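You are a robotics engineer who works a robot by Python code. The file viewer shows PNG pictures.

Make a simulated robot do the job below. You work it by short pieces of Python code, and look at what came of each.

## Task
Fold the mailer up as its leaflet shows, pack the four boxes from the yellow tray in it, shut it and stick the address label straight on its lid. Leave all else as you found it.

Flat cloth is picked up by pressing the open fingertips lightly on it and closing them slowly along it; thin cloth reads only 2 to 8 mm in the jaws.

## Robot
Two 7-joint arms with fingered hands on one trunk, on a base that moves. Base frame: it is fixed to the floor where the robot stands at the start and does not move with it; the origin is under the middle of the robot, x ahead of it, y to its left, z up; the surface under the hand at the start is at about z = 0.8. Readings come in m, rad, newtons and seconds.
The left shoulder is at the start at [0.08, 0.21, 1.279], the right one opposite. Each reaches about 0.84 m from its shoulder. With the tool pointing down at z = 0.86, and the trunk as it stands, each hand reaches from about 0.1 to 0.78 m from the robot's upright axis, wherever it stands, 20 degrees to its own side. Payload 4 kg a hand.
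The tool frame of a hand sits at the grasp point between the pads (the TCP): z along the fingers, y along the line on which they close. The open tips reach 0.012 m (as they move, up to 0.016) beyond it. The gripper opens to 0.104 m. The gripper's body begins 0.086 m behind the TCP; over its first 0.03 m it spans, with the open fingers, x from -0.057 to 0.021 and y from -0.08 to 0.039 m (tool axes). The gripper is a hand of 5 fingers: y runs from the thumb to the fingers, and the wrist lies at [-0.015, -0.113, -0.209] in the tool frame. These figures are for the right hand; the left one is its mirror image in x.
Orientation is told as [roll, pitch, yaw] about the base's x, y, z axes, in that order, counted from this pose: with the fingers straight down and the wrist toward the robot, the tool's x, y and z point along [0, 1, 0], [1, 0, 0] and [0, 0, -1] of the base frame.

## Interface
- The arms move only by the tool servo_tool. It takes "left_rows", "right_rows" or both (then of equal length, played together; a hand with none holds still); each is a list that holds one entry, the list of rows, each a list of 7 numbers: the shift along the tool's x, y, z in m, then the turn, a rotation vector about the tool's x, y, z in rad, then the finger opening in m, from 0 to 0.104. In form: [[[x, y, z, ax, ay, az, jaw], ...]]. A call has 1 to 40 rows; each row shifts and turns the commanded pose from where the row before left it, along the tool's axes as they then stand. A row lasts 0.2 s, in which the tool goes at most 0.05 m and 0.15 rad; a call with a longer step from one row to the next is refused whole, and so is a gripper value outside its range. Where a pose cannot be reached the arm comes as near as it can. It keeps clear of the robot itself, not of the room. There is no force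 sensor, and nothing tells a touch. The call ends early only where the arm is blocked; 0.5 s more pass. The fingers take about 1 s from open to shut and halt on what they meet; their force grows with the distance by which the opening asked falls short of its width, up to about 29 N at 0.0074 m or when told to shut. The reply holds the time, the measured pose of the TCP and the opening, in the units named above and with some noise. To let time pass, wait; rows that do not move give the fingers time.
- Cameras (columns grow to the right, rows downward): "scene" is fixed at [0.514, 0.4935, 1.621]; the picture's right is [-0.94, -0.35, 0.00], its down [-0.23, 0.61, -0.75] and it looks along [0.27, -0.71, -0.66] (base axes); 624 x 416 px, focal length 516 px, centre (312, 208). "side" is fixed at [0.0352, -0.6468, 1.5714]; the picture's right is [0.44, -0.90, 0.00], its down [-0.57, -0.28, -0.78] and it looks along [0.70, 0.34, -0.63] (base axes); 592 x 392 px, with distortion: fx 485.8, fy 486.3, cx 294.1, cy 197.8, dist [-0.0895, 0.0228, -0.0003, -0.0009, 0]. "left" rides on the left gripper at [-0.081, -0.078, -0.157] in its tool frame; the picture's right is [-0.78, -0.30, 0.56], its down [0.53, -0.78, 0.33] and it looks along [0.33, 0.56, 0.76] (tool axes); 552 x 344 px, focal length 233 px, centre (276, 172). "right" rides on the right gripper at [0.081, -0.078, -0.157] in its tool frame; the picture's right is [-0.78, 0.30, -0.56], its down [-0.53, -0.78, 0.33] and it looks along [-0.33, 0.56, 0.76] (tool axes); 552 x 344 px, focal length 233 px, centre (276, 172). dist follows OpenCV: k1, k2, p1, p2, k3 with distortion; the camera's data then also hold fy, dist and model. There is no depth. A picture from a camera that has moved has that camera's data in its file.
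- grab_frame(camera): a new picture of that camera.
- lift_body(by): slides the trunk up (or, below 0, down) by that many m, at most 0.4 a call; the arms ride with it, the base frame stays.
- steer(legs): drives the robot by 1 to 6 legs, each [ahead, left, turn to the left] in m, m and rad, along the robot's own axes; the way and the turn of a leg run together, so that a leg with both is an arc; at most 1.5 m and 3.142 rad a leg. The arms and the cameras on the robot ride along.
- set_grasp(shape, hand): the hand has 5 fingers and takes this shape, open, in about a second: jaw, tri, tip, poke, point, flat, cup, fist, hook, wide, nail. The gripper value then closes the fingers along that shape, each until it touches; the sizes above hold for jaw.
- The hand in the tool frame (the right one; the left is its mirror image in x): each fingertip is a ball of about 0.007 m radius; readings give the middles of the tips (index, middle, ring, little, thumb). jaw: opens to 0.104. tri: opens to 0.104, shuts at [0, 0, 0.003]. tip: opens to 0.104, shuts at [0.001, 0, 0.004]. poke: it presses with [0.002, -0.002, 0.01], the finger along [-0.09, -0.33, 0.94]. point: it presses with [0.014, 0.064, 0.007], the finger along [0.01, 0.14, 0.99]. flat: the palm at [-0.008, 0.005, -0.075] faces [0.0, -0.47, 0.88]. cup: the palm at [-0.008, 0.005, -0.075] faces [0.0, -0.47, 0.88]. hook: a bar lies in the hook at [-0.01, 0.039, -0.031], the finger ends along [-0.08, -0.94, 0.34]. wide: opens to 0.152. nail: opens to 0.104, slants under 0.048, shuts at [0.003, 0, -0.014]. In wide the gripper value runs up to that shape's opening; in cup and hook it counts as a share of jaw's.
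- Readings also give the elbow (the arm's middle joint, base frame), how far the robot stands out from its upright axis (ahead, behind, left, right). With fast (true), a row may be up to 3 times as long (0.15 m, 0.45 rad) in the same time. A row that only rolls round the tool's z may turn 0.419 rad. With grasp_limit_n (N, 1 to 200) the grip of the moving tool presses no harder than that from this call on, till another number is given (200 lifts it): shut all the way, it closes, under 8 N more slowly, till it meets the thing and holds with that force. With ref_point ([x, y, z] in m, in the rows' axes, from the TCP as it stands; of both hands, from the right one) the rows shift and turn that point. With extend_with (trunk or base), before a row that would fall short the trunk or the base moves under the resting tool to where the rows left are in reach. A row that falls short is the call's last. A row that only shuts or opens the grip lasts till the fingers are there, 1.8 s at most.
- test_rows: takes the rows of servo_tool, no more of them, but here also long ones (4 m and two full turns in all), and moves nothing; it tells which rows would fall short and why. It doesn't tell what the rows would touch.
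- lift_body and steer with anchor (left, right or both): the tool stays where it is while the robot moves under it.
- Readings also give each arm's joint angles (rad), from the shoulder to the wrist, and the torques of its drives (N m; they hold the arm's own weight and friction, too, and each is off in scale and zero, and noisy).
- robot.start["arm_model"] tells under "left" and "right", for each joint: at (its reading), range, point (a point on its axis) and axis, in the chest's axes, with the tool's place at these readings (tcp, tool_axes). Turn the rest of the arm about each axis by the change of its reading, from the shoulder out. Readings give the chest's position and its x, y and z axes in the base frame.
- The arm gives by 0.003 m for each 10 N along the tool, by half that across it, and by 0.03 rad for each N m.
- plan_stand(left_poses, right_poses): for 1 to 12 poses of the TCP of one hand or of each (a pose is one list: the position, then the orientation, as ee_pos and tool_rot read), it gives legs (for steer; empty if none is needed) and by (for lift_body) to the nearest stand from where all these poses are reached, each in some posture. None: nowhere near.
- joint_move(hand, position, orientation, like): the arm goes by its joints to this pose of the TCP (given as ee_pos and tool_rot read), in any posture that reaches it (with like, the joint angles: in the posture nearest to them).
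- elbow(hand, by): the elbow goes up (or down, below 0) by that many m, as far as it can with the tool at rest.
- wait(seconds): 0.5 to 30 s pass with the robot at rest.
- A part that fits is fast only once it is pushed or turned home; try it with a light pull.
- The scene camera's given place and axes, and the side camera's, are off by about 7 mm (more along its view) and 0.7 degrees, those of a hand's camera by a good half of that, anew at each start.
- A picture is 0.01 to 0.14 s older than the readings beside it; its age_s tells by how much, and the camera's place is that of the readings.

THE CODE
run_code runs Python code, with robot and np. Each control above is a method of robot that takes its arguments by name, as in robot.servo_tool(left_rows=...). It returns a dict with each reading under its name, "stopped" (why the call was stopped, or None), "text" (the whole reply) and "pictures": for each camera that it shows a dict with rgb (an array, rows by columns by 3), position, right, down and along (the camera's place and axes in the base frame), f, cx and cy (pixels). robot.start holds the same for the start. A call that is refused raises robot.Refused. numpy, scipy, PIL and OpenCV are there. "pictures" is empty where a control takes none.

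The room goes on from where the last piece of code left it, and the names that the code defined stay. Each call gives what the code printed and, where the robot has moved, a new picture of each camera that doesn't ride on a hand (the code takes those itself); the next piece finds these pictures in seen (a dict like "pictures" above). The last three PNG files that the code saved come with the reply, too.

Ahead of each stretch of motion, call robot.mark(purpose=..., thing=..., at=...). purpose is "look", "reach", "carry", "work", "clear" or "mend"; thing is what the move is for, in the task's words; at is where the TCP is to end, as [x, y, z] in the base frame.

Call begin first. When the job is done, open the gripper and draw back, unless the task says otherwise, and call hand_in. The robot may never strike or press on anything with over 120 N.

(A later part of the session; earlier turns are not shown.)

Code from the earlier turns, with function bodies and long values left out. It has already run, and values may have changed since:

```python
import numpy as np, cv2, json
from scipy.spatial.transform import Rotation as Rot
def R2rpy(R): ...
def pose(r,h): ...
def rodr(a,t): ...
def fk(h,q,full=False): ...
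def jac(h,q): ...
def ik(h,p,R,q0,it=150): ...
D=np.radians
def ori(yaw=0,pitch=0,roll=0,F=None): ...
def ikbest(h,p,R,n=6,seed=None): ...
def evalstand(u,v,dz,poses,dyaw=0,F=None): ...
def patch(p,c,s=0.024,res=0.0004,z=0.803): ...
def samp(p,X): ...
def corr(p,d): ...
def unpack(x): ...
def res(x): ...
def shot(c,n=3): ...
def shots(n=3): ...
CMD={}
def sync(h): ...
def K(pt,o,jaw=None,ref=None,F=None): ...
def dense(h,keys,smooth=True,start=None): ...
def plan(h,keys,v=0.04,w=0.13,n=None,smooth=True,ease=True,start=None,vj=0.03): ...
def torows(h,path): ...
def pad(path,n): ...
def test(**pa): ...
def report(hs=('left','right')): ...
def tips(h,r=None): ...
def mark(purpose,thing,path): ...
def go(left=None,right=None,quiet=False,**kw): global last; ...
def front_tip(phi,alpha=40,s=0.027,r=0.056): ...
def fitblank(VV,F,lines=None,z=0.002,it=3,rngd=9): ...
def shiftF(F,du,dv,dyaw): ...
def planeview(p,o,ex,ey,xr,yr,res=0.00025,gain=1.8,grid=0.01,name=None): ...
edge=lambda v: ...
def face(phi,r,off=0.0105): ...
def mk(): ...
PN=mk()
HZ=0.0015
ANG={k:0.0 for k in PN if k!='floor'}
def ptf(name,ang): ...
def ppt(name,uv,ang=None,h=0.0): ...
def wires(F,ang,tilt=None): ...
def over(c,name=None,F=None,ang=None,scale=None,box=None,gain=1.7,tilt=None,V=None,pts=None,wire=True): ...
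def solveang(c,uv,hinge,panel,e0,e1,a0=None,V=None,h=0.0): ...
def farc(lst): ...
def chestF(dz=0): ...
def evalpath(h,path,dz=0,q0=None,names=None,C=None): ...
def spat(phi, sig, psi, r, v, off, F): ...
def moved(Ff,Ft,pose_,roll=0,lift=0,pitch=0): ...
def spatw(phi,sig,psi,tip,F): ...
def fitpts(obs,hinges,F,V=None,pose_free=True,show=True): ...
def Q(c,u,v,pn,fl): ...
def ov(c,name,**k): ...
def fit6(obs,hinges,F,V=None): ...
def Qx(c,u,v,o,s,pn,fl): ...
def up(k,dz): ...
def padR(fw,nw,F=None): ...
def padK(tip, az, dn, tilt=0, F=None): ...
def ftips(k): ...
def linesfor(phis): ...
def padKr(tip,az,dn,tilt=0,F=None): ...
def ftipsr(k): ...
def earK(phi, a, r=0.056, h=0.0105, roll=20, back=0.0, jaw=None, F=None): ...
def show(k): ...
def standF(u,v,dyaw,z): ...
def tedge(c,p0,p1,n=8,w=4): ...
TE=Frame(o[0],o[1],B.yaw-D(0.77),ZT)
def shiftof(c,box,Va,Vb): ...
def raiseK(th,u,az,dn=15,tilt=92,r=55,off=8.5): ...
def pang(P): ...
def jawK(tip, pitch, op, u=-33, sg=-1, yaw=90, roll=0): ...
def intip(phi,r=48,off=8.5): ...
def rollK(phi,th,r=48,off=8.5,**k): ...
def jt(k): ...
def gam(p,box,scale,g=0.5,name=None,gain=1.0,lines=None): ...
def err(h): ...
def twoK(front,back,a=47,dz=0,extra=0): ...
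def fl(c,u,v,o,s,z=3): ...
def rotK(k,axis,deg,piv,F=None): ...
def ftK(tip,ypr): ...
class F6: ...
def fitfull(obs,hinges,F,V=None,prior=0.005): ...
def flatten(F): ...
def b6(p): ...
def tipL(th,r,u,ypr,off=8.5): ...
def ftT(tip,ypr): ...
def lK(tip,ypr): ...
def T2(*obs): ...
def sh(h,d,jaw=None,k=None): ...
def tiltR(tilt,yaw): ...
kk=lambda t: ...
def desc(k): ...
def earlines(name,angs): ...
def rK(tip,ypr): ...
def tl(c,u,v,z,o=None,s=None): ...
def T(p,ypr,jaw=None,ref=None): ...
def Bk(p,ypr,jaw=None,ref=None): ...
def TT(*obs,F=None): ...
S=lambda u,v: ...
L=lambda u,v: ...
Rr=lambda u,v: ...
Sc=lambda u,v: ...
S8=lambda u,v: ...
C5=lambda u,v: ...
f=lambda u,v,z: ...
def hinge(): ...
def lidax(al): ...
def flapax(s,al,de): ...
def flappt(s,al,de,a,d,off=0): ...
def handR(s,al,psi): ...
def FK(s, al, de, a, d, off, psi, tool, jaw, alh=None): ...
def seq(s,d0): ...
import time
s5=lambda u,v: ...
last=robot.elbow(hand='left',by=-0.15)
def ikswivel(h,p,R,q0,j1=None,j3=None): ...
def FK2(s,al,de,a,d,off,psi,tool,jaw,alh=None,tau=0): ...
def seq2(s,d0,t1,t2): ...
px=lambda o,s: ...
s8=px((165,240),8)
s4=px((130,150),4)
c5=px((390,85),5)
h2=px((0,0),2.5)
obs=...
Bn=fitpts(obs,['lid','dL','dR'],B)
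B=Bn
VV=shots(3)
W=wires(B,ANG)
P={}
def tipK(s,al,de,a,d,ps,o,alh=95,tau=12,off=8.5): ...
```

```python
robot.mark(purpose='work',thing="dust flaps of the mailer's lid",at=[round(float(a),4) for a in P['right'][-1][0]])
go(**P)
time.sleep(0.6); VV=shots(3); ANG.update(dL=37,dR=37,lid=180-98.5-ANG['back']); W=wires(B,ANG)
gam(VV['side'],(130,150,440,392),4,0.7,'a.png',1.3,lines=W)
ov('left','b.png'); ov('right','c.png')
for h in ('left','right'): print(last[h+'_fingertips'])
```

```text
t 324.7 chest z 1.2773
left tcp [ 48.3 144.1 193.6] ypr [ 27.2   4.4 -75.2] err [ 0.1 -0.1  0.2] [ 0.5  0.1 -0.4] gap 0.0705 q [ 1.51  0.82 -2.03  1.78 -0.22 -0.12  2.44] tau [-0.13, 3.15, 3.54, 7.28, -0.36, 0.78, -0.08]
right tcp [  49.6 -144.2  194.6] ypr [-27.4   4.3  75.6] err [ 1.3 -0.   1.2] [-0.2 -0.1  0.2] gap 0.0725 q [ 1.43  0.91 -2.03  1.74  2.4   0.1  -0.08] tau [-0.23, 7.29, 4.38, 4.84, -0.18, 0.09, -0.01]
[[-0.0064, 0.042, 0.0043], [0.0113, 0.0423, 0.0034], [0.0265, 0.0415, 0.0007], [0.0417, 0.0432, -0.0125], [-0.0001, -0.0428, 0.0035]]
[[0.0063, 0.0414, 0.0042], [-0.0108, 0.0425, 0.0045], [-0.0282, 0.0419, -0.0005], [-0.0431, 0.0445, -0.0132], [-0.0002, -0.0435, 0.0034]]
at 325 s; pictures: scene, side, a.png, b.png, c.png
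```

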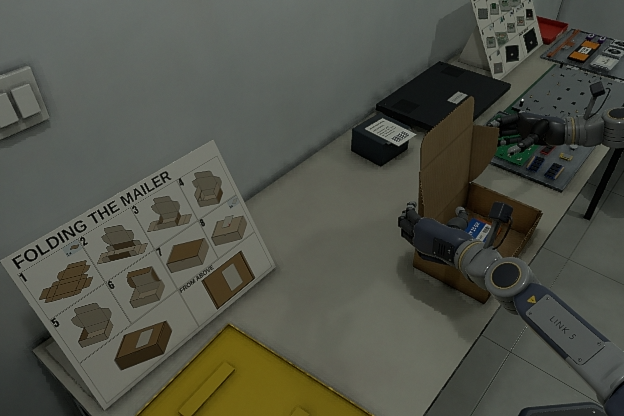

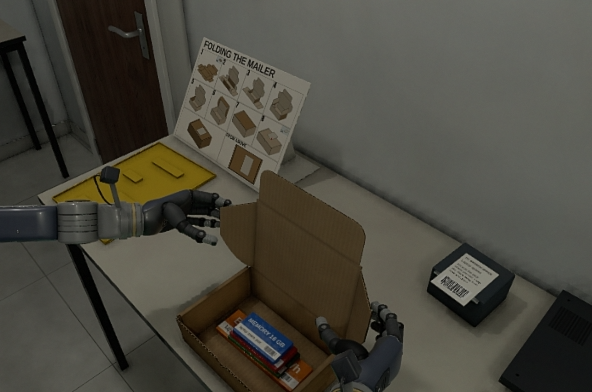

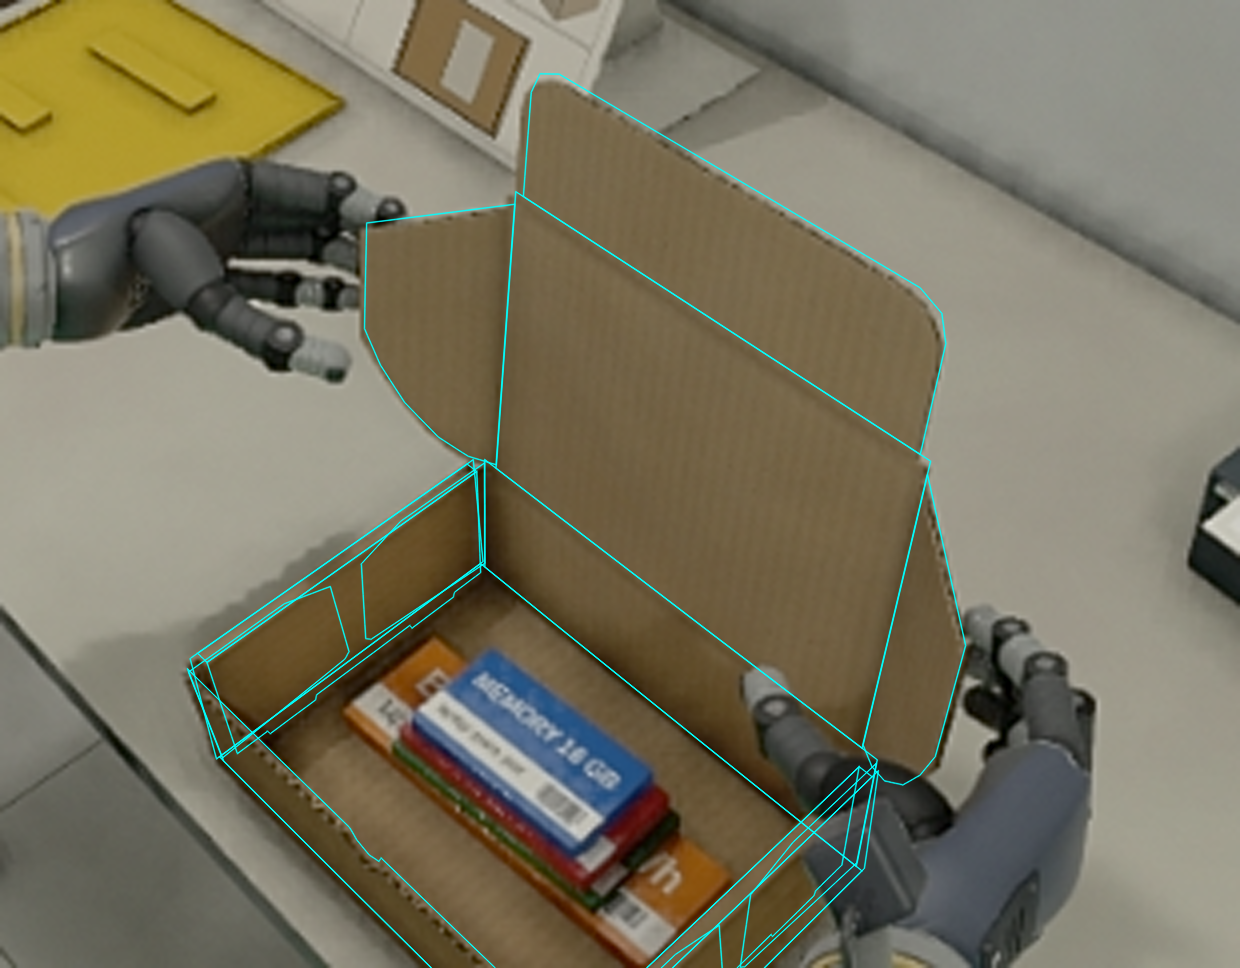

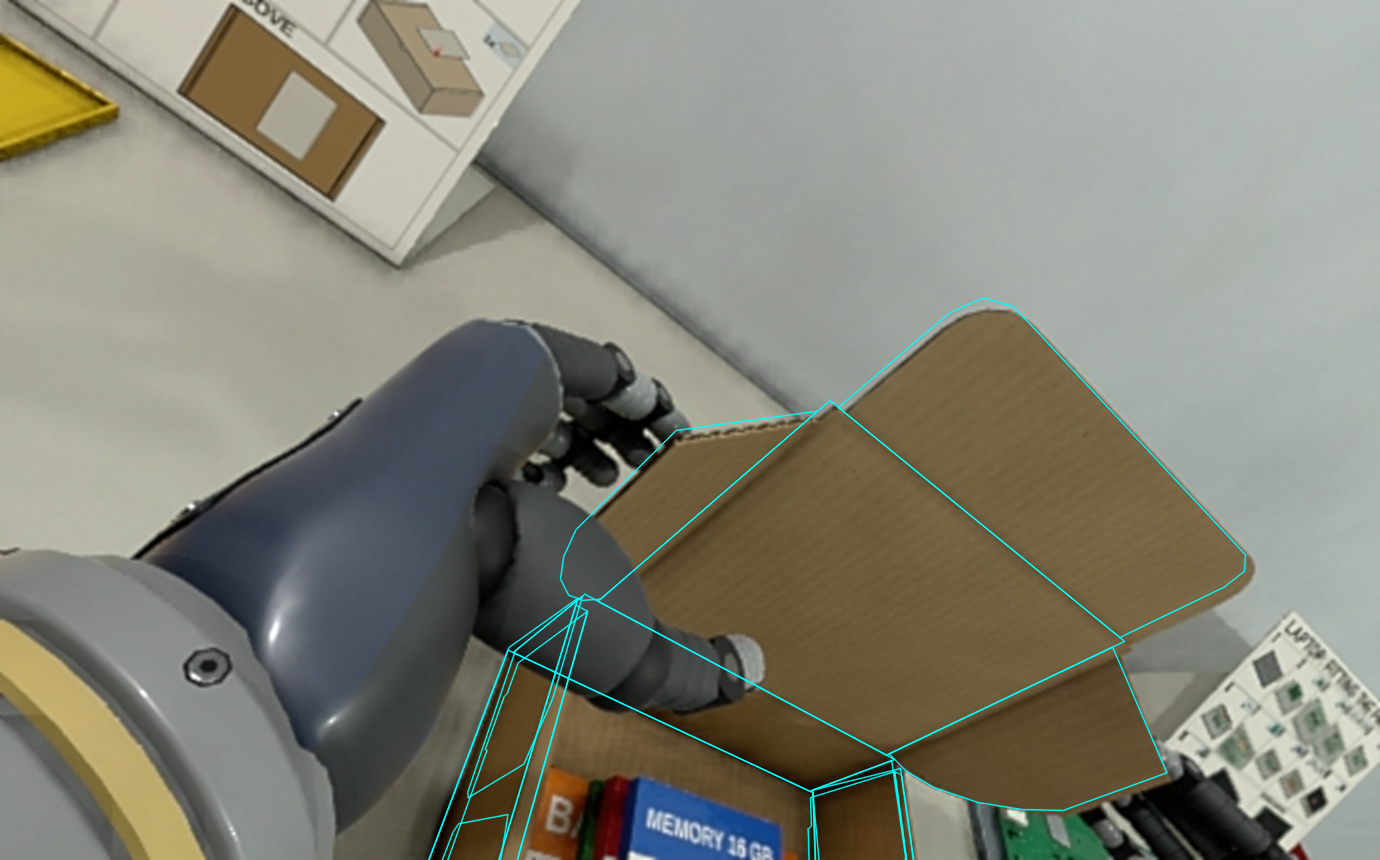

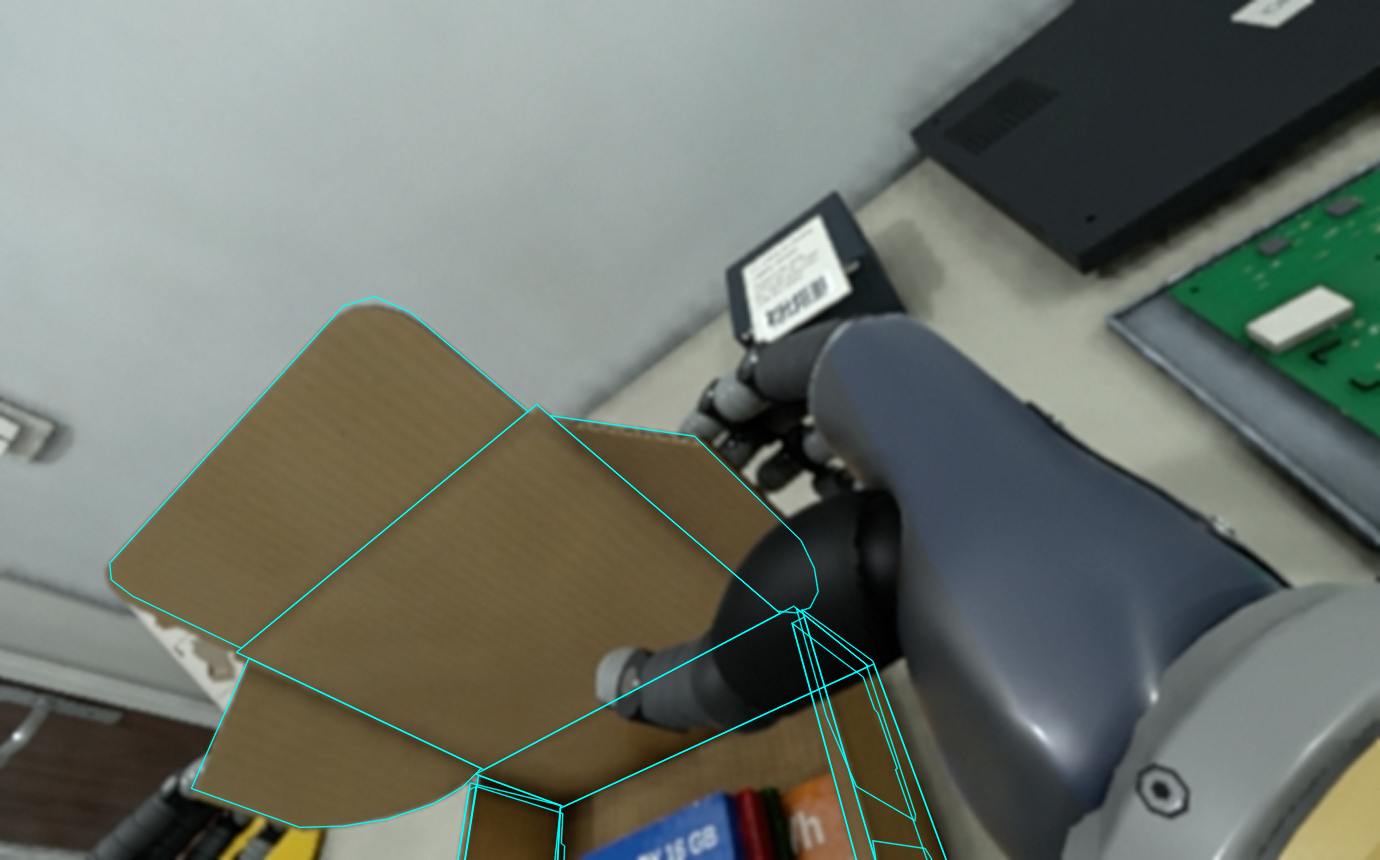

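```python
VLAB4=dict(VV)
obs=[('side',s4(186,672),'front',(-156.5,122.4)),('side',s4(927,463),'lid',(315.6,-114.2)),('side',s4(362,226),'dL',(287,180)),('side',s4(965,642),'dR',(287,-180)),
('left',h2(680,437),'dL',(287,180)),('left',h2(831,407),'lid',(315.6,114.2)),('right',h2(695,439),'dR',(287,-180)),('right',h2(537,407),'lid',(315.6,-114.2)),('side',s4(484,463),'back',(156.3,122.4))]
B=fitpts(obs,['lid','dL','dR'],B); al0=180-ANG['back']-ANG['lid']; print(al0)
def tuckax(al,ta):
    ea,n=lidax(al); t=D(ta); return ea*np.cos(t)+n*np.sin(t), -n*np.cos(t)+ea*np.sin(t)
def tuckpt(al,ta,v,d,off=0):
    ed,m=tuckax(al,ta); return hinge()+159.3*lidax(al)[0]+[0,v,0]+d*ed+off*m
def TK(al,ta,v,d,off,psi,tool,jaw,roll=0):
    ed,m=tuckax(al,psi); R=np.column_stack([np.cross(m,-ed),m,-ed]); R=Rot.from_rotvec(m*D(roll)).as_matrix()@R
    return K(tuckpt(al,ta,v,d,off)/1000,R,jaw=jaw,ref=np.array(tool)/1000)
def handpts(h,k):
    p,R,o=k; o=o*1000; S_=[]
    def seg(a,b,r,n): 
        for t in np.linspace(0,1,4): S_.append((np.array(a)*(1-t)+np.array(b)*t,r,n))
    for n,xm,xt,zt,dy in (('idx',12,6,4,0),('mid',-8,-11,4,0),('rng',-28,-28,0,1),('lit',-47,-43,-13,3)):
        m_=(xm,33,-64+(0 if n!='lit' else -4)); pip=((xm+xt)/2,30+o*0.3,-26-o*0.08+(zt-4)*0.7); t=(xt,o/2+7+dy,zt)
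        seg(m_,pip,9,n); seg(pip,t,7.5,n)
    seg((0,-15,-98),(0,-22-o*0.2,-50),14,'thb'); seg((0,-22-o*0.2,-50),(0,-o/2-13+o*0.07,-20),9,'th'); seg((0,-o/2-13+o*0.07,-20),(0,-o/2-7.5,3),7.5,'th')
    for x in (3,-18,-40): seg((x,22,-82),(x*0.5-8,-30,-125),18,'palm')
    seg((-15,-45,-135),(-15,-113,-209),42,'wrist'); seg((81,-78,-157),(30,-80,-170),22,'cam')
    X=np.array([s[0] for s in S_])*[1 if h=='right' else -1,1,1]/1000
    return p+X@R.T,np.array([s[1] for s in S_]),[s[2] for s in S_]
from matplotlib.path import Path as _P
def pdist(X,name,ang,F):
    R,t=ptf(name,ang); Y=((X-F.o)@F.R-t)@R*1000; ol=np.array(PN[name][3],float)
    a=ol; b=np.roll(ol,-1,0); d=b-a; tt=np.clip(((Y[:,None,:2]-a)*d).sum(-1)/(d*d).sum(-1),0,1)
    e=np.linalg.norm(Y[:,None,:2]-a-tt[...,None]*d,axis=-1).min(1); e[_P(ol).contains_points(Y[:,:2])]=0
    return np.hypot(e,Y[:,2]-HZ*1000)-1.5
def clear(h,k,ang=None,F=None,n=3):
    X,r,nm=handpts(h,k); out=[]
    for pn in ('front','back','lid','tuck','dL','dR','spL','spR','outL','outR'):
        d=pdist(X,pn,ang or ANG,F or B)-r; i=d.argmin(); out.append((round(float(d[i])),pn,nm[i]))
    return sorted(out)[:n]
print(clear('right',CMD['right']+(0.07,)),clear('left',CMD['left']+(0.07,)))
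print(desc(TK(al0,0,-40,15,0,13,(0,0,0),0.02,roll=30)))
```

```text
shift [-1.4 -0.9] 0.16 {'lid': -3.8, 'dL': 37.8, 'dR': 37.5} res [0.2 0.5 0.2 1.6 1.  1.2 0.3 0.7 0.4]
98.39999999999999
Traceback (most recent call last):
  File "code230", line 24, in <module>
    from matplotlib.path import Path as _P
ModuleNotFoundError: No module named 'matplotlib'
at 325 s; pictures: none, as the robot has not moved
```

```python
import cv2
def pdist(X,name,ang,F):
    R,t=ptf(name,ang); Y=((X-F.o)@F.R-t)@R*1000; ol=np.array(PN[name][3],np.float32)
    e=np.array([max(0,-cv2.pointPolygonTest(ol,(float(y[0]),float(y[1])),True)) for y in Y])
    return np.hypot(e,Y[:,2]-HZ*1000)-1.5
def clear(h,k,ang=None,F=None,n=3):
    X,r,nm=handpts(h,k); out=[]
    for pn in ('front','back','lid','tuck','dL','dR','spL','spR','outL','outR'):
        d=pdist(X,pn,ang or ANG,F or B)-r; i=d.argmin(); out.append((round(float(d[i])),pn,nm[i]))
    return sorted(out)[:n]
def hh(kr,kl):
    X,r,n=handpts('right',kr); Y,s_,m=handpts('left',kl); Dm=np.linalg.norm(X[:,None]-Y,axis=-1)*1000-r[:,None]-s_; i,j=np.unravel_index(Dm.argmin(),Dm.shape); return round(Dm.min()),n[i],m[j]
def wr(h,k): return (B.l(k[0]+k[1]@np.array([0.015*(1 if h=='left' else -1),-0.113,-0.209]))*1000).round(0).tolist()
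print(clear('right',CMD['right']+(0.07,)),clear('left',CMD['left']+(0.07,)))
print(desc(TK(al0,0,-40,15,0,13,(0,0,0),0.02,roll=30)))
kA=[Bk((62,-152,235),(-24,4,70),0.07),TK(al0,0,-142,48,-18,14,(0,0,0),0.065,roll=55),TK(al0,0,-95,50,-2,12,(0,0,0),0.055,roll=30),TK(al0,0,-55,36,0,12,(0,0,0),0.035,roll=10),TK(al0,0,-40,16,0,14,(0,0,0),0.016)]
pA=plan('right',kA,v=0.03,w=0.13,vj=0.015)
for k in pA: print(desc(k)[:3],clear('right',k))
kB=[TK(al0,ta,-40,15,0,ta+20,(0,0,0),0.006) for ta in (4,18,32,45)]
kC=[TK(al,ta,-40,68,1.5,ps,(0,y,z),o) for al,ta,ps,y,z,o in ((99,52,66,22,-53,0.025),(100,64,69,25,-56,0.055),(101,80,74,27,-56,0.085),(102,100,80,27,-56,0.104))]
for k,(al,ta) in zip(kB+kC,[(al0,4),(al0,18),(al0,32),(al0,45),(99,52),(100,64),(101,80),(102,100)]):
    print(desc(k)[:3],wr('right',k),clear('right',k,dict(ANG,tuck=ta,lid=180-al-ANG['back'])),hh(k,CMD['left']+(0.07,)))
pB=plan('right',kB+kC,v=0.03,w=0.13,start=pA[-1])
test(right=pA+pB)
```

```text
[(6, 'dR', 'idx'), (38, 'lid', 'idx'), (57, 'tuck', 'idx')] [(7, 'dL', 'idx'), (39, 'lid', 'idx'), (58, 'tuck', 'idx')]
([112.8, -40.0, 248.7], [-0.0, -4.6, 30.0], 0.02, [[130.0, -48.0, 241.0], [95.0, -39.0, 246.0]])
([53.5, -147.5, 209.1], [-26.7, 4.5, 73.8], 0.07) [(9, 'dR', 'idx'), (40, 'lid', 'idx'), (51, 'tuck', 'idx')]
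([62.1, -152.0, 235.2], [-24.0, 4.0, 70.0], 0.07) [(18, 'dR', 'mid'), (41, 'lid', 'idx'), (46, 'tuck', 'idx')]
([70.6, -150.3, 253.2], [-18.6, 1.9, 66.6], 0.069) [(28, 'dR', 'rng'), (40, 'lid', 'idx'), (40, 'tuck', 'idx')]
([78.0, -148.5, 265.3], [-12.7, -0.7, 64.2], 0.068) [(33, 'tuck', 'idx'), (37, 'dR', 'rng'), (40, 'lid', 'mid')]
([85.5, -146.4, 275.1], [-6.9, -3.3, 61.5], 0.067) [(28, 'tuck', 'idx'), (44, 'lid', 'mid'), (46, 'dR', 'rng')]
([94.7, -143.6, 282.6], [-1.3, -5.4, 57.6], 0.066) [(24, 'tuck', 'idx'), (49, 'lid', 'mid'), (54, 'dR', 'rng')]
([105.2, -137.2, 283.9], [0.3, -5.1, 51.0], 0.063) [(24, 'tuck', 'idx'), (52, 'lid', 'mid'), (54, 'dR', 'th')]
([110.6, -124.3, 283.9], [0.3, -4.4, 44.1], 0.06) [(21, 'tuck', 'idx'), (50, 'lid', 'mid'), (52, 'dR', 'th')]
([113.8, -109.7, 283.8], [0.1, -3.8, 37.2], 0.058) [(22, 'tuck', 'idx'), (47, 'lid', 'th'), (52, 'dR', 'th')]
([115.8, -95.5, 283.6], [0.0, -3.6, 30.3], 0.055) [(23, 'tuck', 'idx'), (45, 'lid', 'th'), (53, 'dR', 'rng')]
([116.9, -81.5, 281.5], [0.0, -3.6, 23.3], 0.048) [(21, 'tuck', 'idx'), (41, 'lid', 'th'), (52, 'dR', 'rng')]
([116.9, -67.0, 276.1], [0.0, -3.6, 16.4], 0.041) [(18, 'tuck', 'th'), (34, 'lid', 'th'), (51, 'dR', 'rng')]
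([115.7, -54.1, 268.8], [-0.0, -3.6, 9.5], 0.034) [(14, 'tuck', 'th'), (27, 'lid', 'th'), (50, 'dR', 'rng')]
([113.9, -43.7, 256.1], [-0.0, -4.9, 2.7], 0.021) [(8, 'tuck', 'th'), (14, 'lid', 'th'), (46, 'dR', 'lit')]
([112.9, -40.0, 249.7], [0.0, -5.6, 0.0], 0.016) [(5, 'tuck', 'th'), (8, 'lid', 'th'), (43, 'dR', 'lit')]
([111.7, -40.0, 248.8], [-0.0, -15.6, 0.0], 0.006) [-53.0, -55.0, 420.0] [(-1, 'tuck', 'lit'), (3, 'lid', 'th'), (41, 'dR', 'lit')] (166, 'cam', 'cam')
([108.1, -40.0, 248.6], [-0.0, -29.6, 0.0], 0.006) [-93.0, -55.0, 375.0] [(-1, 'tuck', 'lit'), (3, 'lid', 'th'), (41, 'dR', 'lit')] (149, 'cam', 'th')
([104.6, -40.0, 247.6], [-0.0, -43.6, 0.0], 0.006) [-121.0, -55.0, 321.0] [(-1, 'tuck', 'lit'), (3, 'lid', 'th'), (41, 'dR', 'lit')] (127, 'cam', 'th')
([101.6, -40.0, 245.9], [0.0, -56.6, -0.0], 0.006) [-135.0, -55.0, 267.0] [(-1, 'tuck', 'lit'), (3, 'lid', 'th'), (40, 'dR', 'lit')] (109, 'cam', 'th')
([99.4, -40.0, 237.0], [-0.0, -57.0, 0.0], 0.025) [-137.0, -55.0, 256.0] [(3, 'tuck', 'lit'), (9, 'lid', 'mid'), (40, 'dR', 'lit')] (106, 'cam', 'th')
([96.0, -40.0, 224.0], [-0.0, -59.0, 0.0], 0.055) [-141.0, -55.0, 235.0] [(2, 'tuck', 'idx'), (10, 'lid', 'idx'), (40, 'dR', 'lit')] (101, 'cam', 'th')
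([92.4, -40.0, 208.9], [0.0, -63.0, -0.0], 0.085) [-145.0, -55.0, 203.0] [(0, 'tuck', 'idx'), (10, 'lid', 'idx'), (40, 'dR', 'lit')] (98, 'cam', 'th')
([94.3, -40.0, 189.9], [0.0, -68.0, -0.0], 0.104) [-142.0, -55.0, 163.0] [(1, 'tuck', 'idx'), (2, 'lid', 'mid'), (34, 'dR', 'lit')] (97, 'cam', 'th')
right 27 every row is in reach
at 325 s; pictures: scene, side
```

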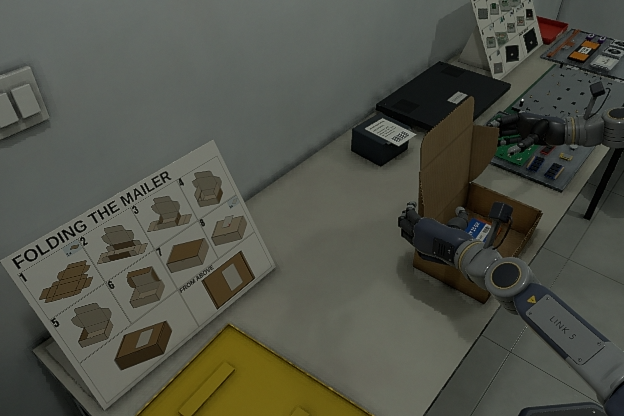

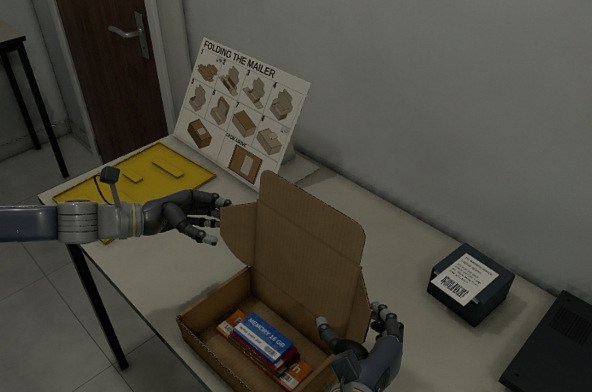

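```python
kA=[Bk((66,-150,240),(-20,3,68),0.07),TK(al0,0,-132,48,-10,14,(0,0,0),0.06,roll=50),TK(al0,0,-90,46,-2,12,(0,0,0),0.05,roll=28),TK(al0,0,-55,33,0,12,(0,0,0),0.032,roll=10),TK(al0,0,-40,16,0,14,(0,0,0),0.016)]
pA=plan('right',kA,v=0.035,w=0.14,vj=0.015)
print(min(clear('right',k)[0] for k in pA))
kB=[TK(al,ta,-40,15,0,ta+20,(0,0,0),0.006) for al,ta in ((98,4),(97,18),(96.5,32),(96.5,45))]
pB=plan('right',kB,v=0.02,w=0.1,vj=0.012,start=pA[-1])
mark('work',"tuck flap of the mailer's lid",pB)
go(right=pA+pB)
time.sleep(0.6); VV=shots(3); ANG.update(tuck=45,lid=180-96.5-ANG['back']); W=wires(B,ANG)
gam(VV['side'],(130,120,440,392),4,0.7,'a.png',1.3,lines=W)
ov('left','b.png'); ov('right','c.png')
print(last['right_fingertips'])
```

```text
(5, 'tuck', 'th')
t 330.9 chest z 1.2761
left tcp [ 50.1 145.2 193.7] ypr [ 27.    4.4 -75.3] err [0.  0.3 0.3] [ 0.4  0.  -0.4] gap 0.0706 q [ 1.51  0.82 -2.03  1.78 -0.22 -0.13  2.44] tau [0.37, 3.05, 3.66, 7.56, -0.43, 0.8, -0.11]
right tcp [ 96.5 -39.8 248.7] ypr [  0.7 -57.9  -0.5] err [0.5 0.2 2.4] [-0.3  0.6  0.3] gap 0.0075 q [ 0.34  1.31 -2.18  1.71 -0.49 -1.59  2.1 ] tau [-0.99, 10.23, 4.24, 1.1, -0.81, -0.38, 0.31]
[[0.0063, 0.0073, 0.0022], [-0.0105, 0.006, 0.0023], [-0.027, 0.0059, 0.0], [-0.0435, 0.0135, -0.0121], [-0.0002, -0.0092, 0.0021]]
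at 331 s; pictures: scene, side, a.png, b.png, c.png
```

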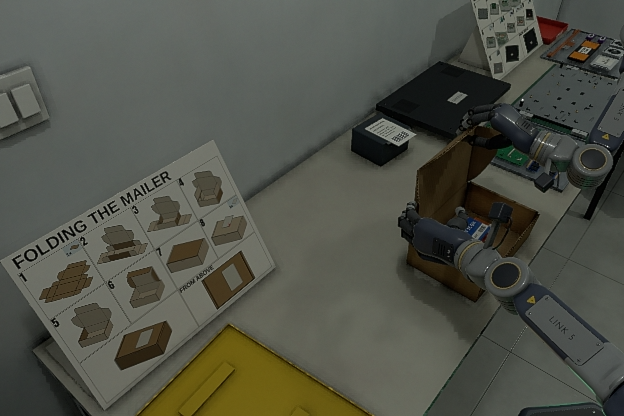

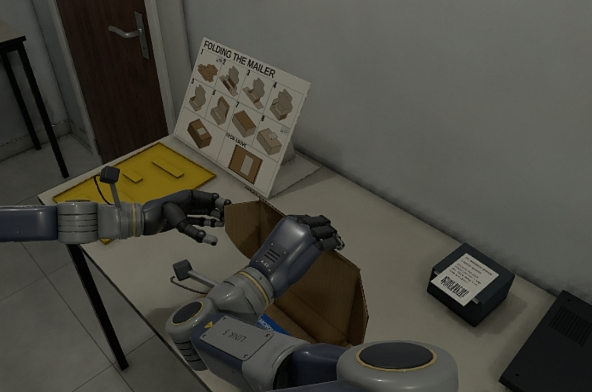

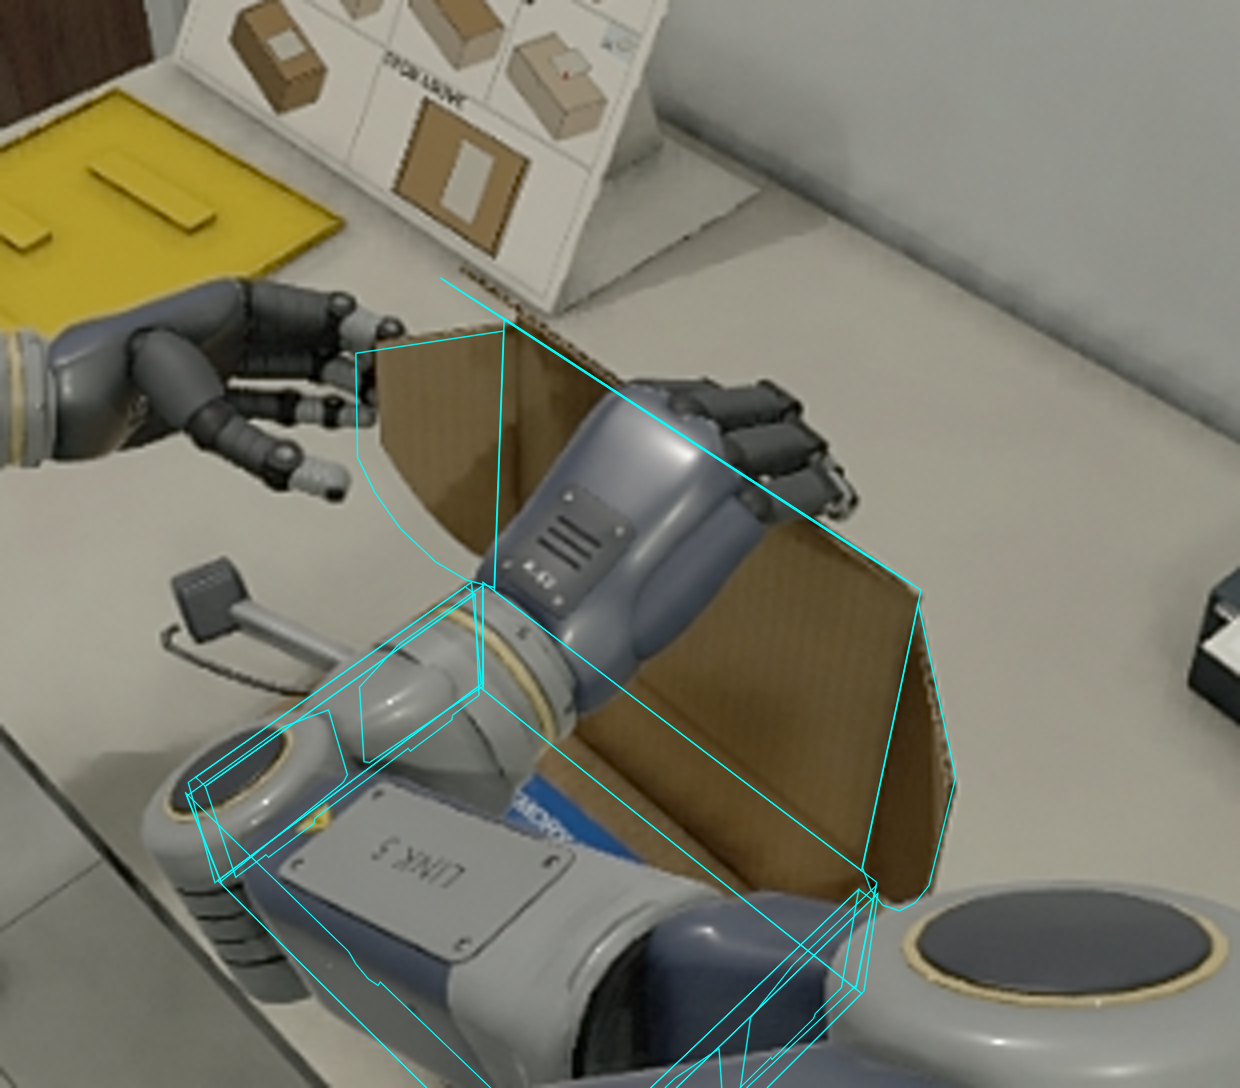

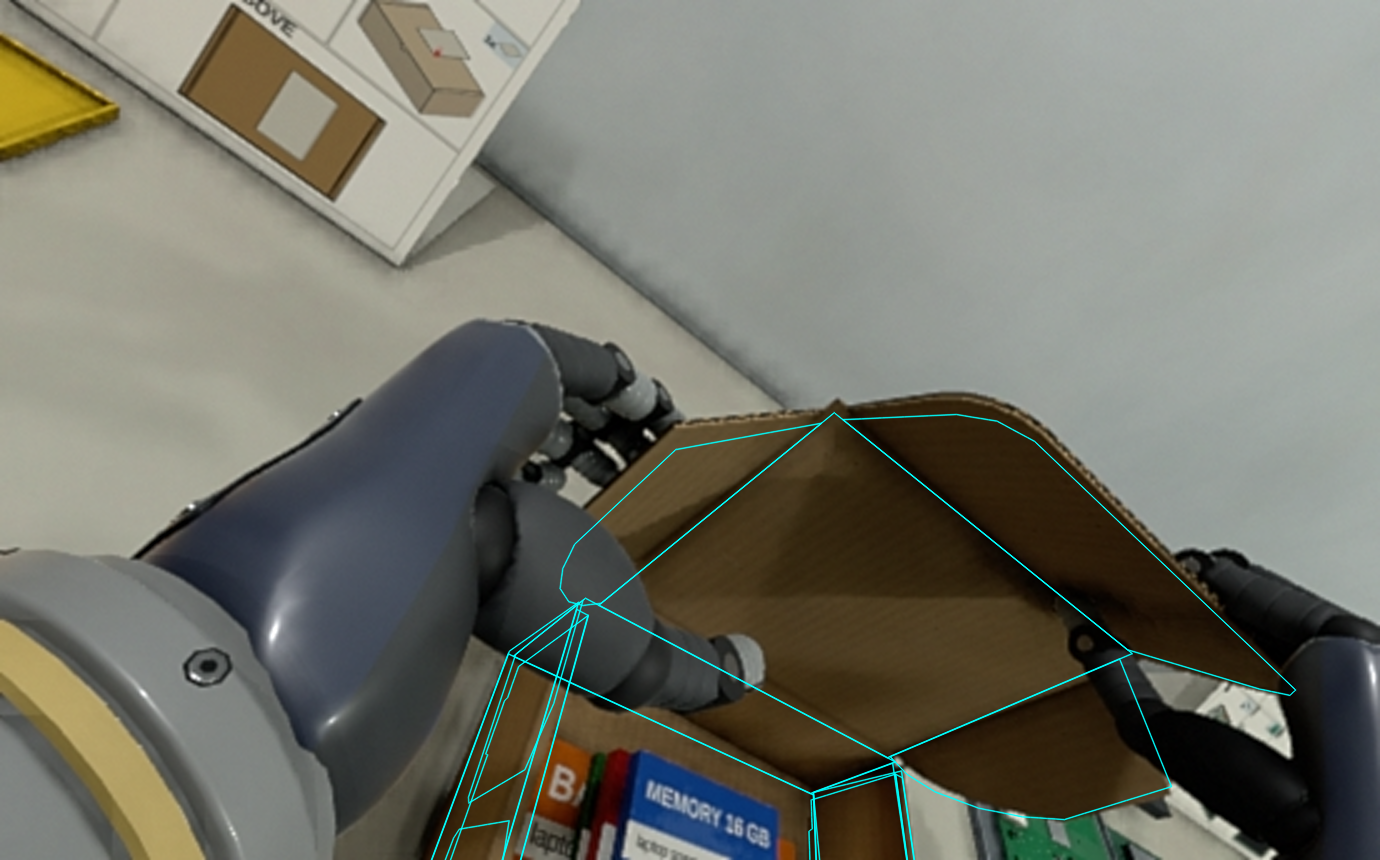

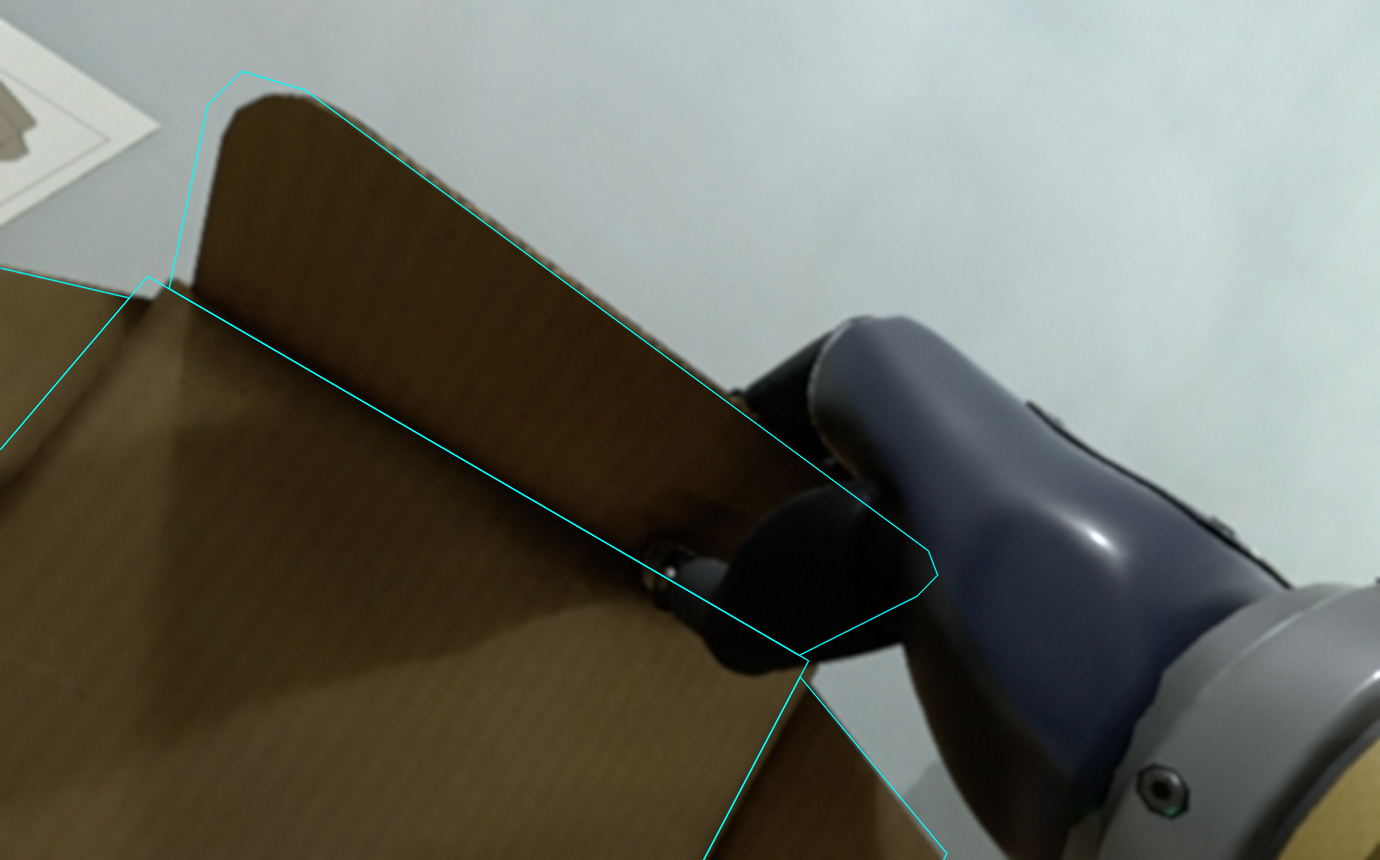

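```python
gam(VV['scene'],(390,110,560,320),6,0.65,'b.png',1.6,lines=W)
```

```text
at 331 s; pictures: b.png
```

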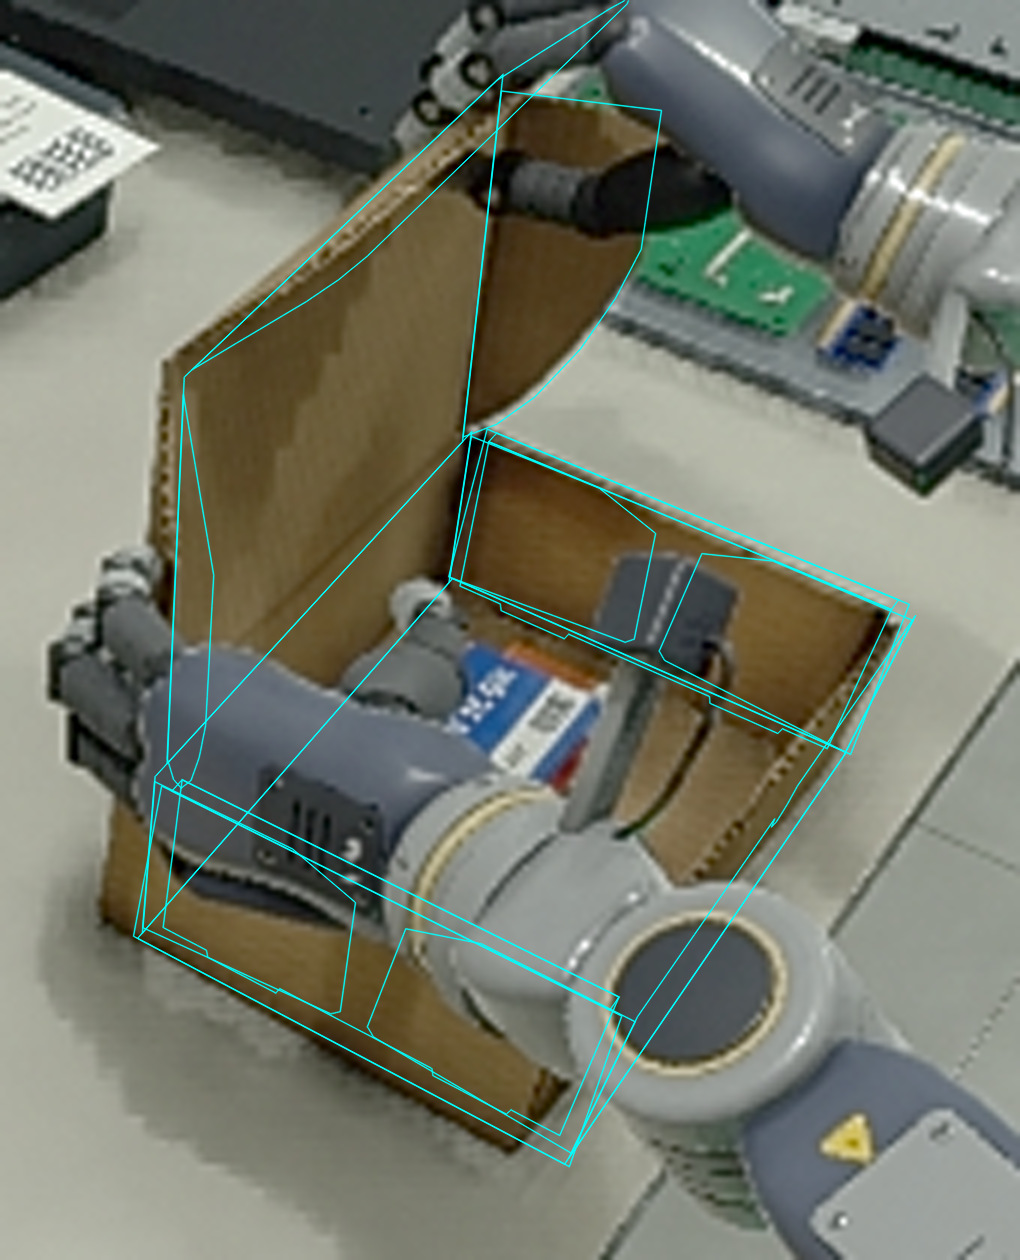

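```python
c6=px((390,110),6); s4b=px((130,120),4)
obs=[('scene',c6(103,915),'outL',(83,125.7)),('scene',c6(513,1149),'outL',(-83,125.7)),('scene',c6(900,617),'front',(-156.5,-122.4)),('scene',c6(166,361),'lid',(315.6,114.2)),
('side',s4b(516,316),'lid',(315.6,114.2)),('side',s4b(376,340),'dL',(287,180)),('side',s4b(920,588),'lid',(315.6,-114.2)),('side',s4b(957,778),'dR',(287,-180)),
('left',h2(838,403),'lid',(315.6,114.2)),('left',h2(675,427),'dL',(287,180)),('right',h2(178,281),'lid',(315.6,114.2)),('right',h2(240,108),'tuck',(379,105)),('left',h2(995,403),'tuck',(379,105))]
Bo=B; B=fitpts(obs,['lid','dL','dR','tuck'],B); al0=180-ANG['back']-ANG['lid']; print(al0, 'yaw vs TE',np.degrees(B.yaw-TE.yaw),TE.l(B.o))
report(); print(clear('right',CMD['right']+(0.006,)),clear('left',CMD['left']+(0.07,)))
p,R=pose(last,'right')
for d in (0,68): print((R.T@(B.w(tuckpt(al0,ANG['tuck'],B.l(p)[1]*1000,d)/1000)-p)*1000).round(1))
```

```text
shift [10.2  2. ] -2.25 {'lid': 0.4, 'dL': 36.7, 'dR': 35.8, 'tuck': 47.1} res [0.8 1.1 0.9 0.3 1.4 0.4 1.1 1.  0.7 0.9 1.2 6.6 5.7]
94.19999999999999 yaw vs TE -0.9451583634917494 [0.12047531 0.00605676 0.        ]
left tcp [ 34.3 144.8 193.7] ypr [ 29.2   4.4 -75.3] err [0.  0.3 0.3] [ 0.4  0.  -0.4] gap 0.0706 q [ 1.51  0.82 -2.03  1.78 -0.22 -0.13  2.44] tau [0.37, 3.05, 3.66, 7.56, -0.43, 0.8, -0.11]
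right tcp [ 87.9 -38.3 248.7] ypr [  2.9 -57.9  -0.5] err [0.5 0.3 2.4] [-0.3  0.6  0.3] gap 0.0075 q [ 0.34  1.31 -2.18  1.71 -0.49 -1.59  2.1 ] tau [-0.99, 10.23, 4.24, 1.1, -0.81, -0.38, 0.31]
[(0, 'tuck', 'lit'), (6, 'lid', 'th'), (41, 'dR', 'lit')] [(1, 'dL', 'idx'), (43, 'lid', 'idx'), (61, 'tuck', 'idx')]
[-0.4 -5.6 16.6]
[  1.4  12.  -49. ]
at 331 s; pictures: none, as the robot has not moved
```

```python
nest=((95,54,66,20,-53,0.025),(96,65,69,25,-56,0.055),(98,81,74,27,-56,0.085),(100,101,80,27,-56,0.104))
kC=[TK(al,ta,-40,68,1.5,ps,(0,y,z),o) for al,ta,ps,y,z,o in nest]
kD=[TK(99,72,-40,68,1.5,62,(0,27,-56),0.09),TK(98,44,-42,68,1.5,48,(0,27,-52),0.075),TK(98,46,-95,68,0,42,(0,12,-18),0.07,roll=12),Bk((62,-160,255),(-20,-8,52),0.07),tipK(-1,98,27,101,50,28,0.07)]
pC=plan('right',kC,v=0.01,w=0.06,vj=0.013,n=9)
pD=plan('right',kD,v=0.03,w=0.14,start=pC[-1])
an=dict(ANG,tuck=49,lid=180-98-ANG['back'])
for k in pD: print(desc(k)[:3],wr('right',k),clear('right',k,an))
def pushkeys(s,als=((80,26,92),(65,24,88),(50,22,84),(36,20,80)),de1=96):
    return [tipK(s,97,de,101,50-7*(de-37)/58,28,0.07) for de in (45,62,80,de1)]+[tipK(s,al,de1,101,43,ps,0.07,alh=ah) for al,ps,ah in als]
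test(right=(pC[::2]+pD[::2]+[pD[-1]]+pushkeys(-1)))
pL=plan('left',[tipK(1,98,27,101,50,28,0.07)],n=4)
test(left=pL+plan('left',pushkeys(1),v=0.012,start=pL[-1]))
for s,h in ((1,'left'),(-1,'right')):
    for k,(al,de) in zip(pushkeys(s),((97,45),(97,62),(97,80),(97,96),(80,96),(65,96),(50,96),(36,96))):
        print(h,wr(h,k),clear(h,k,dict(an,lid=180-al-ANG['back'],dL=de,dR=de),n=4))
```

```text
([86.2, -39.8, 193.9], [0.0, -65.5, -0.0], 0.1) [-151.0, -55.0, 178.0] [(-9, 'tuck', 'rng'), (2, 'lid', 'idx'), (33, 'dR', 'lit')]
([81.7, -39.9, 203.6], [0.0, -57.9, -0.0], 0.094) [-155.0, -55.0, 219.0] [(-9, 'tuck', 'lit'), (5, 'lid', 'idx'), (36, 'dR', 'lit')]
([81.0, -40.1, 214.3], [-0.0, -50.3, 0.0], 0.087) [-152.0, -55.0, 261.0] [(-8, 'tuck', 'mid'), (9, 'lid', 'mid'), (39, 'dR', 'lit')]
([82.7, -40.9, 226.1], [0.0, -42.8, -0.0], 0.079) [-142.0, -56.0, 303.0] [(-1, 'tuck', 'idx'), (14, 'lid', 'idx'), (43, 'dR', 'lit')]
([80.1, -53.1, 246.0], [-0.0, -37.5, 2.3], 0.073) [-136.0, -76.0, 342.0] [(19, 'tuck', 'mid'), (27, 'lid', 'mid'), (47, 'dR', 'rng')]
([72.0, -75.8, 260.9], [-0.0, -35.5, 7.7], 0.072) [-139.0, -118.0, 362.0] [(22, 'tuck', 'mid'), (38, 'lid', 'mid'), (48, 'dR', 'rng')]
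([66.5, -98.5, 266.2], [-0.3, -32.8, 14.6], 0.07) [-136.0, -165.0, 372.0] [(20, 'tuck', 'mid'), (41, 'lid', 'mid'), (47, 'dR', 'mid')]
([65.1, -116.4, 265.5], [-3.2, -28.9, 22.0], 0.07) [-130.0, -198.0, 376.0] [(19, 'tuck', 'idx'), (38, 'lid', 'mid'), (44, 'dR', 'mid')]
([64.7, -130.9, 264.1], [-7.0, -24.6, 29.0], 0.07) [-124.0, -223.0, 377.0] [(24, 'tuck', 'idx'), (41, 'lid', 'mid'), (44, 'dR', 'mid')]
([64.6, -142.5, 262.4], [-11.0, -20.1, 35.3], 0.07) [-119.0, -242.0, 376.0] [(33, 'tuck', 'idx'), (43, 'lid', 'idx'), (44, 'dR', 'mid')]
([64.3, -151.7, 260.2], [-14.7, -15.5, 41.3], 0.07) [-117.0, -259.0, 372.0] [(42, 'tuck', 'idx'), (44, 'dR', 'mid'), (47, 'lid', 'idx')]
([63.4, -157.9, 257.5], [-17.9, -11.0, 47.3], 0.07) [-116.0, -272.0, 364.0] [(42, 'dR', 'mid'), (48, 'tuck', 'idx'), (51, 'lid', 'idx')]
([61.4, -160.2, 253.7], [-20.6, -7.1, 53.6], 0.07) [-119.0, -282.0, 351.0] [(37, 'dR', 'rng'), (51, 'tuck', 'idx'), (52, 'lid', 'idx')]
([58.4, -159.1, 242.2], [-22.9, -3.5, 60.1], 0.07) [-124.0, -287.0, 326.0] [(26, 'dR', 'mid'), (49, 'lid', 'idx'), (51, 'tuck', 'idx')]
([54.8, -155.1, 223.7], [-24.9, -0.1, 66.6], 0.07) [-131.0, -287.0, 293.0] [(15, 'dR', 'mid'), (46, 'lid', 'idx'), (51, 'tuck', 'idx')]
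([50.8, -148.1, 202.0], [-26.8, 3.1, 73.1], 0.07) [-140.0, -281.0, 254.0] [(8, 'dR', 'idx'), (41, 'lid', 'idx'), (54, 'tuck', 'idx')]
([49.0, -144.5, 193.2], [-27.5, 4.3, 75.7], 0.07) [-144.0, -277.0, 239.0] [(5, 'dR', 'idx'), (38, 'lid', 'idx'), (58, 'tuck', 'idx')]
right 23 every row is in reach
left 21 every row is in reach
left [-157.0, 268.0, 248.0] [(-1, 'dL', 'idx'), (38, 'lid', 'idx'), (57, 'tuck', 'idx'), (82, 'outL', 'lit')]
left [-165.0, 257.0, 252.0] [(-1, 'dL', 'idx'), (36, 'lid', 'idx'), (55, 'tuck', 'idx'), (76, 'outL', 'lit')]
left [-170.0, 245.0, 251.0] [(-1, 'dL', 'idx'), (34, 'lid', 'idx'), (52, 'tuck', 'idx'), (70, 'outL', 'lit')]
left [-172.0, 233.0, 245.0] [(-1, 'dL', 'mid'), (32, 'lid', 'idx'), (50, 'tuck', 'idx'), (67, 'outL', 'lit')]
left [-200.0, 243.0, 218.0] [(-1, 'dL', 'idx'), (28, 'lid', 'idx'), (48, 'tuck', 'idx'), (53, 'outL', 'lit')]
left [-220.0, 252.0, 182.0] [(-1, 'dL', 'idx'), (26, 'lid', 'idx'), (33, 'outL', 'lit'), (33, 'spL', 'lit')]
left [-233.0, 260.0, 142.0] [(-2, 'dL', 'idx'), (10, 'outL', 'lit'), (10, 'spL', 'lit'), (23, 'lid', 'idx')]
left [-237.0, 269.0, 102.0] [(-3, 'spL', 'rng'), (-2, 'dL', 'idx'), (-2, 'outL', 'rng'), (21, 'lid', 'idx')]
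right [-157.0, -268.0, 248.0] [(-1, 'dR', 'idx'), (38, 'lid', 'idx'), (57, 'tuck', 'idx'), (81, 'outR', 'lit')]
right [-165.0, -257.0, 252.0] [(-1, 'dR', 'idx'), (36, 'lid', 'idx'), (55, 'tuck', 'idx'), (76, 'outR', 'lit')]
right [-170.0, -245.0, 251.0] [(-1, 'dR', 'idx'), (34, 'lid', 'idx'), (52, 'tuck', 'idx'), (70, 'outR', 'lit')]
right [-172.0, -233.0, 245.0] [(-1, 'dR', 'mid'), (32, 'lid', 'idx'), (50, 'tuck', 'idx'), (67, 'outR', 'lit')]
right [-200.0, -243.0, 218.0] [(-1, 'dR', 'idx'), (28, 'lid', 'idx'), (48, 'tuck', 'idx'), (52, 'outR', 'lit')]
right [-220.0, -252.0, 182.0] [(-1, 'dR', 'idx'), (26, 'lid', 'idx'), (33, 'outR', 'lit'), (33, 'spR', 'lit')]
right [-233.0, -260.0, 142.0] [(-2, 'dR', 'idx'), (10, 'outR', 'lit'), (10, 'spR', 'lit'), (23, 'lid', 'idx')]
right [-237.0, -269.0, 102.0] [(-3, 'spR', 'rng'), (-2, 'dR', 'idx'), (-1, 'outR', 'rng'), (21, 'lid', 'idx')]
at 331 s; pictures: scene, side
```

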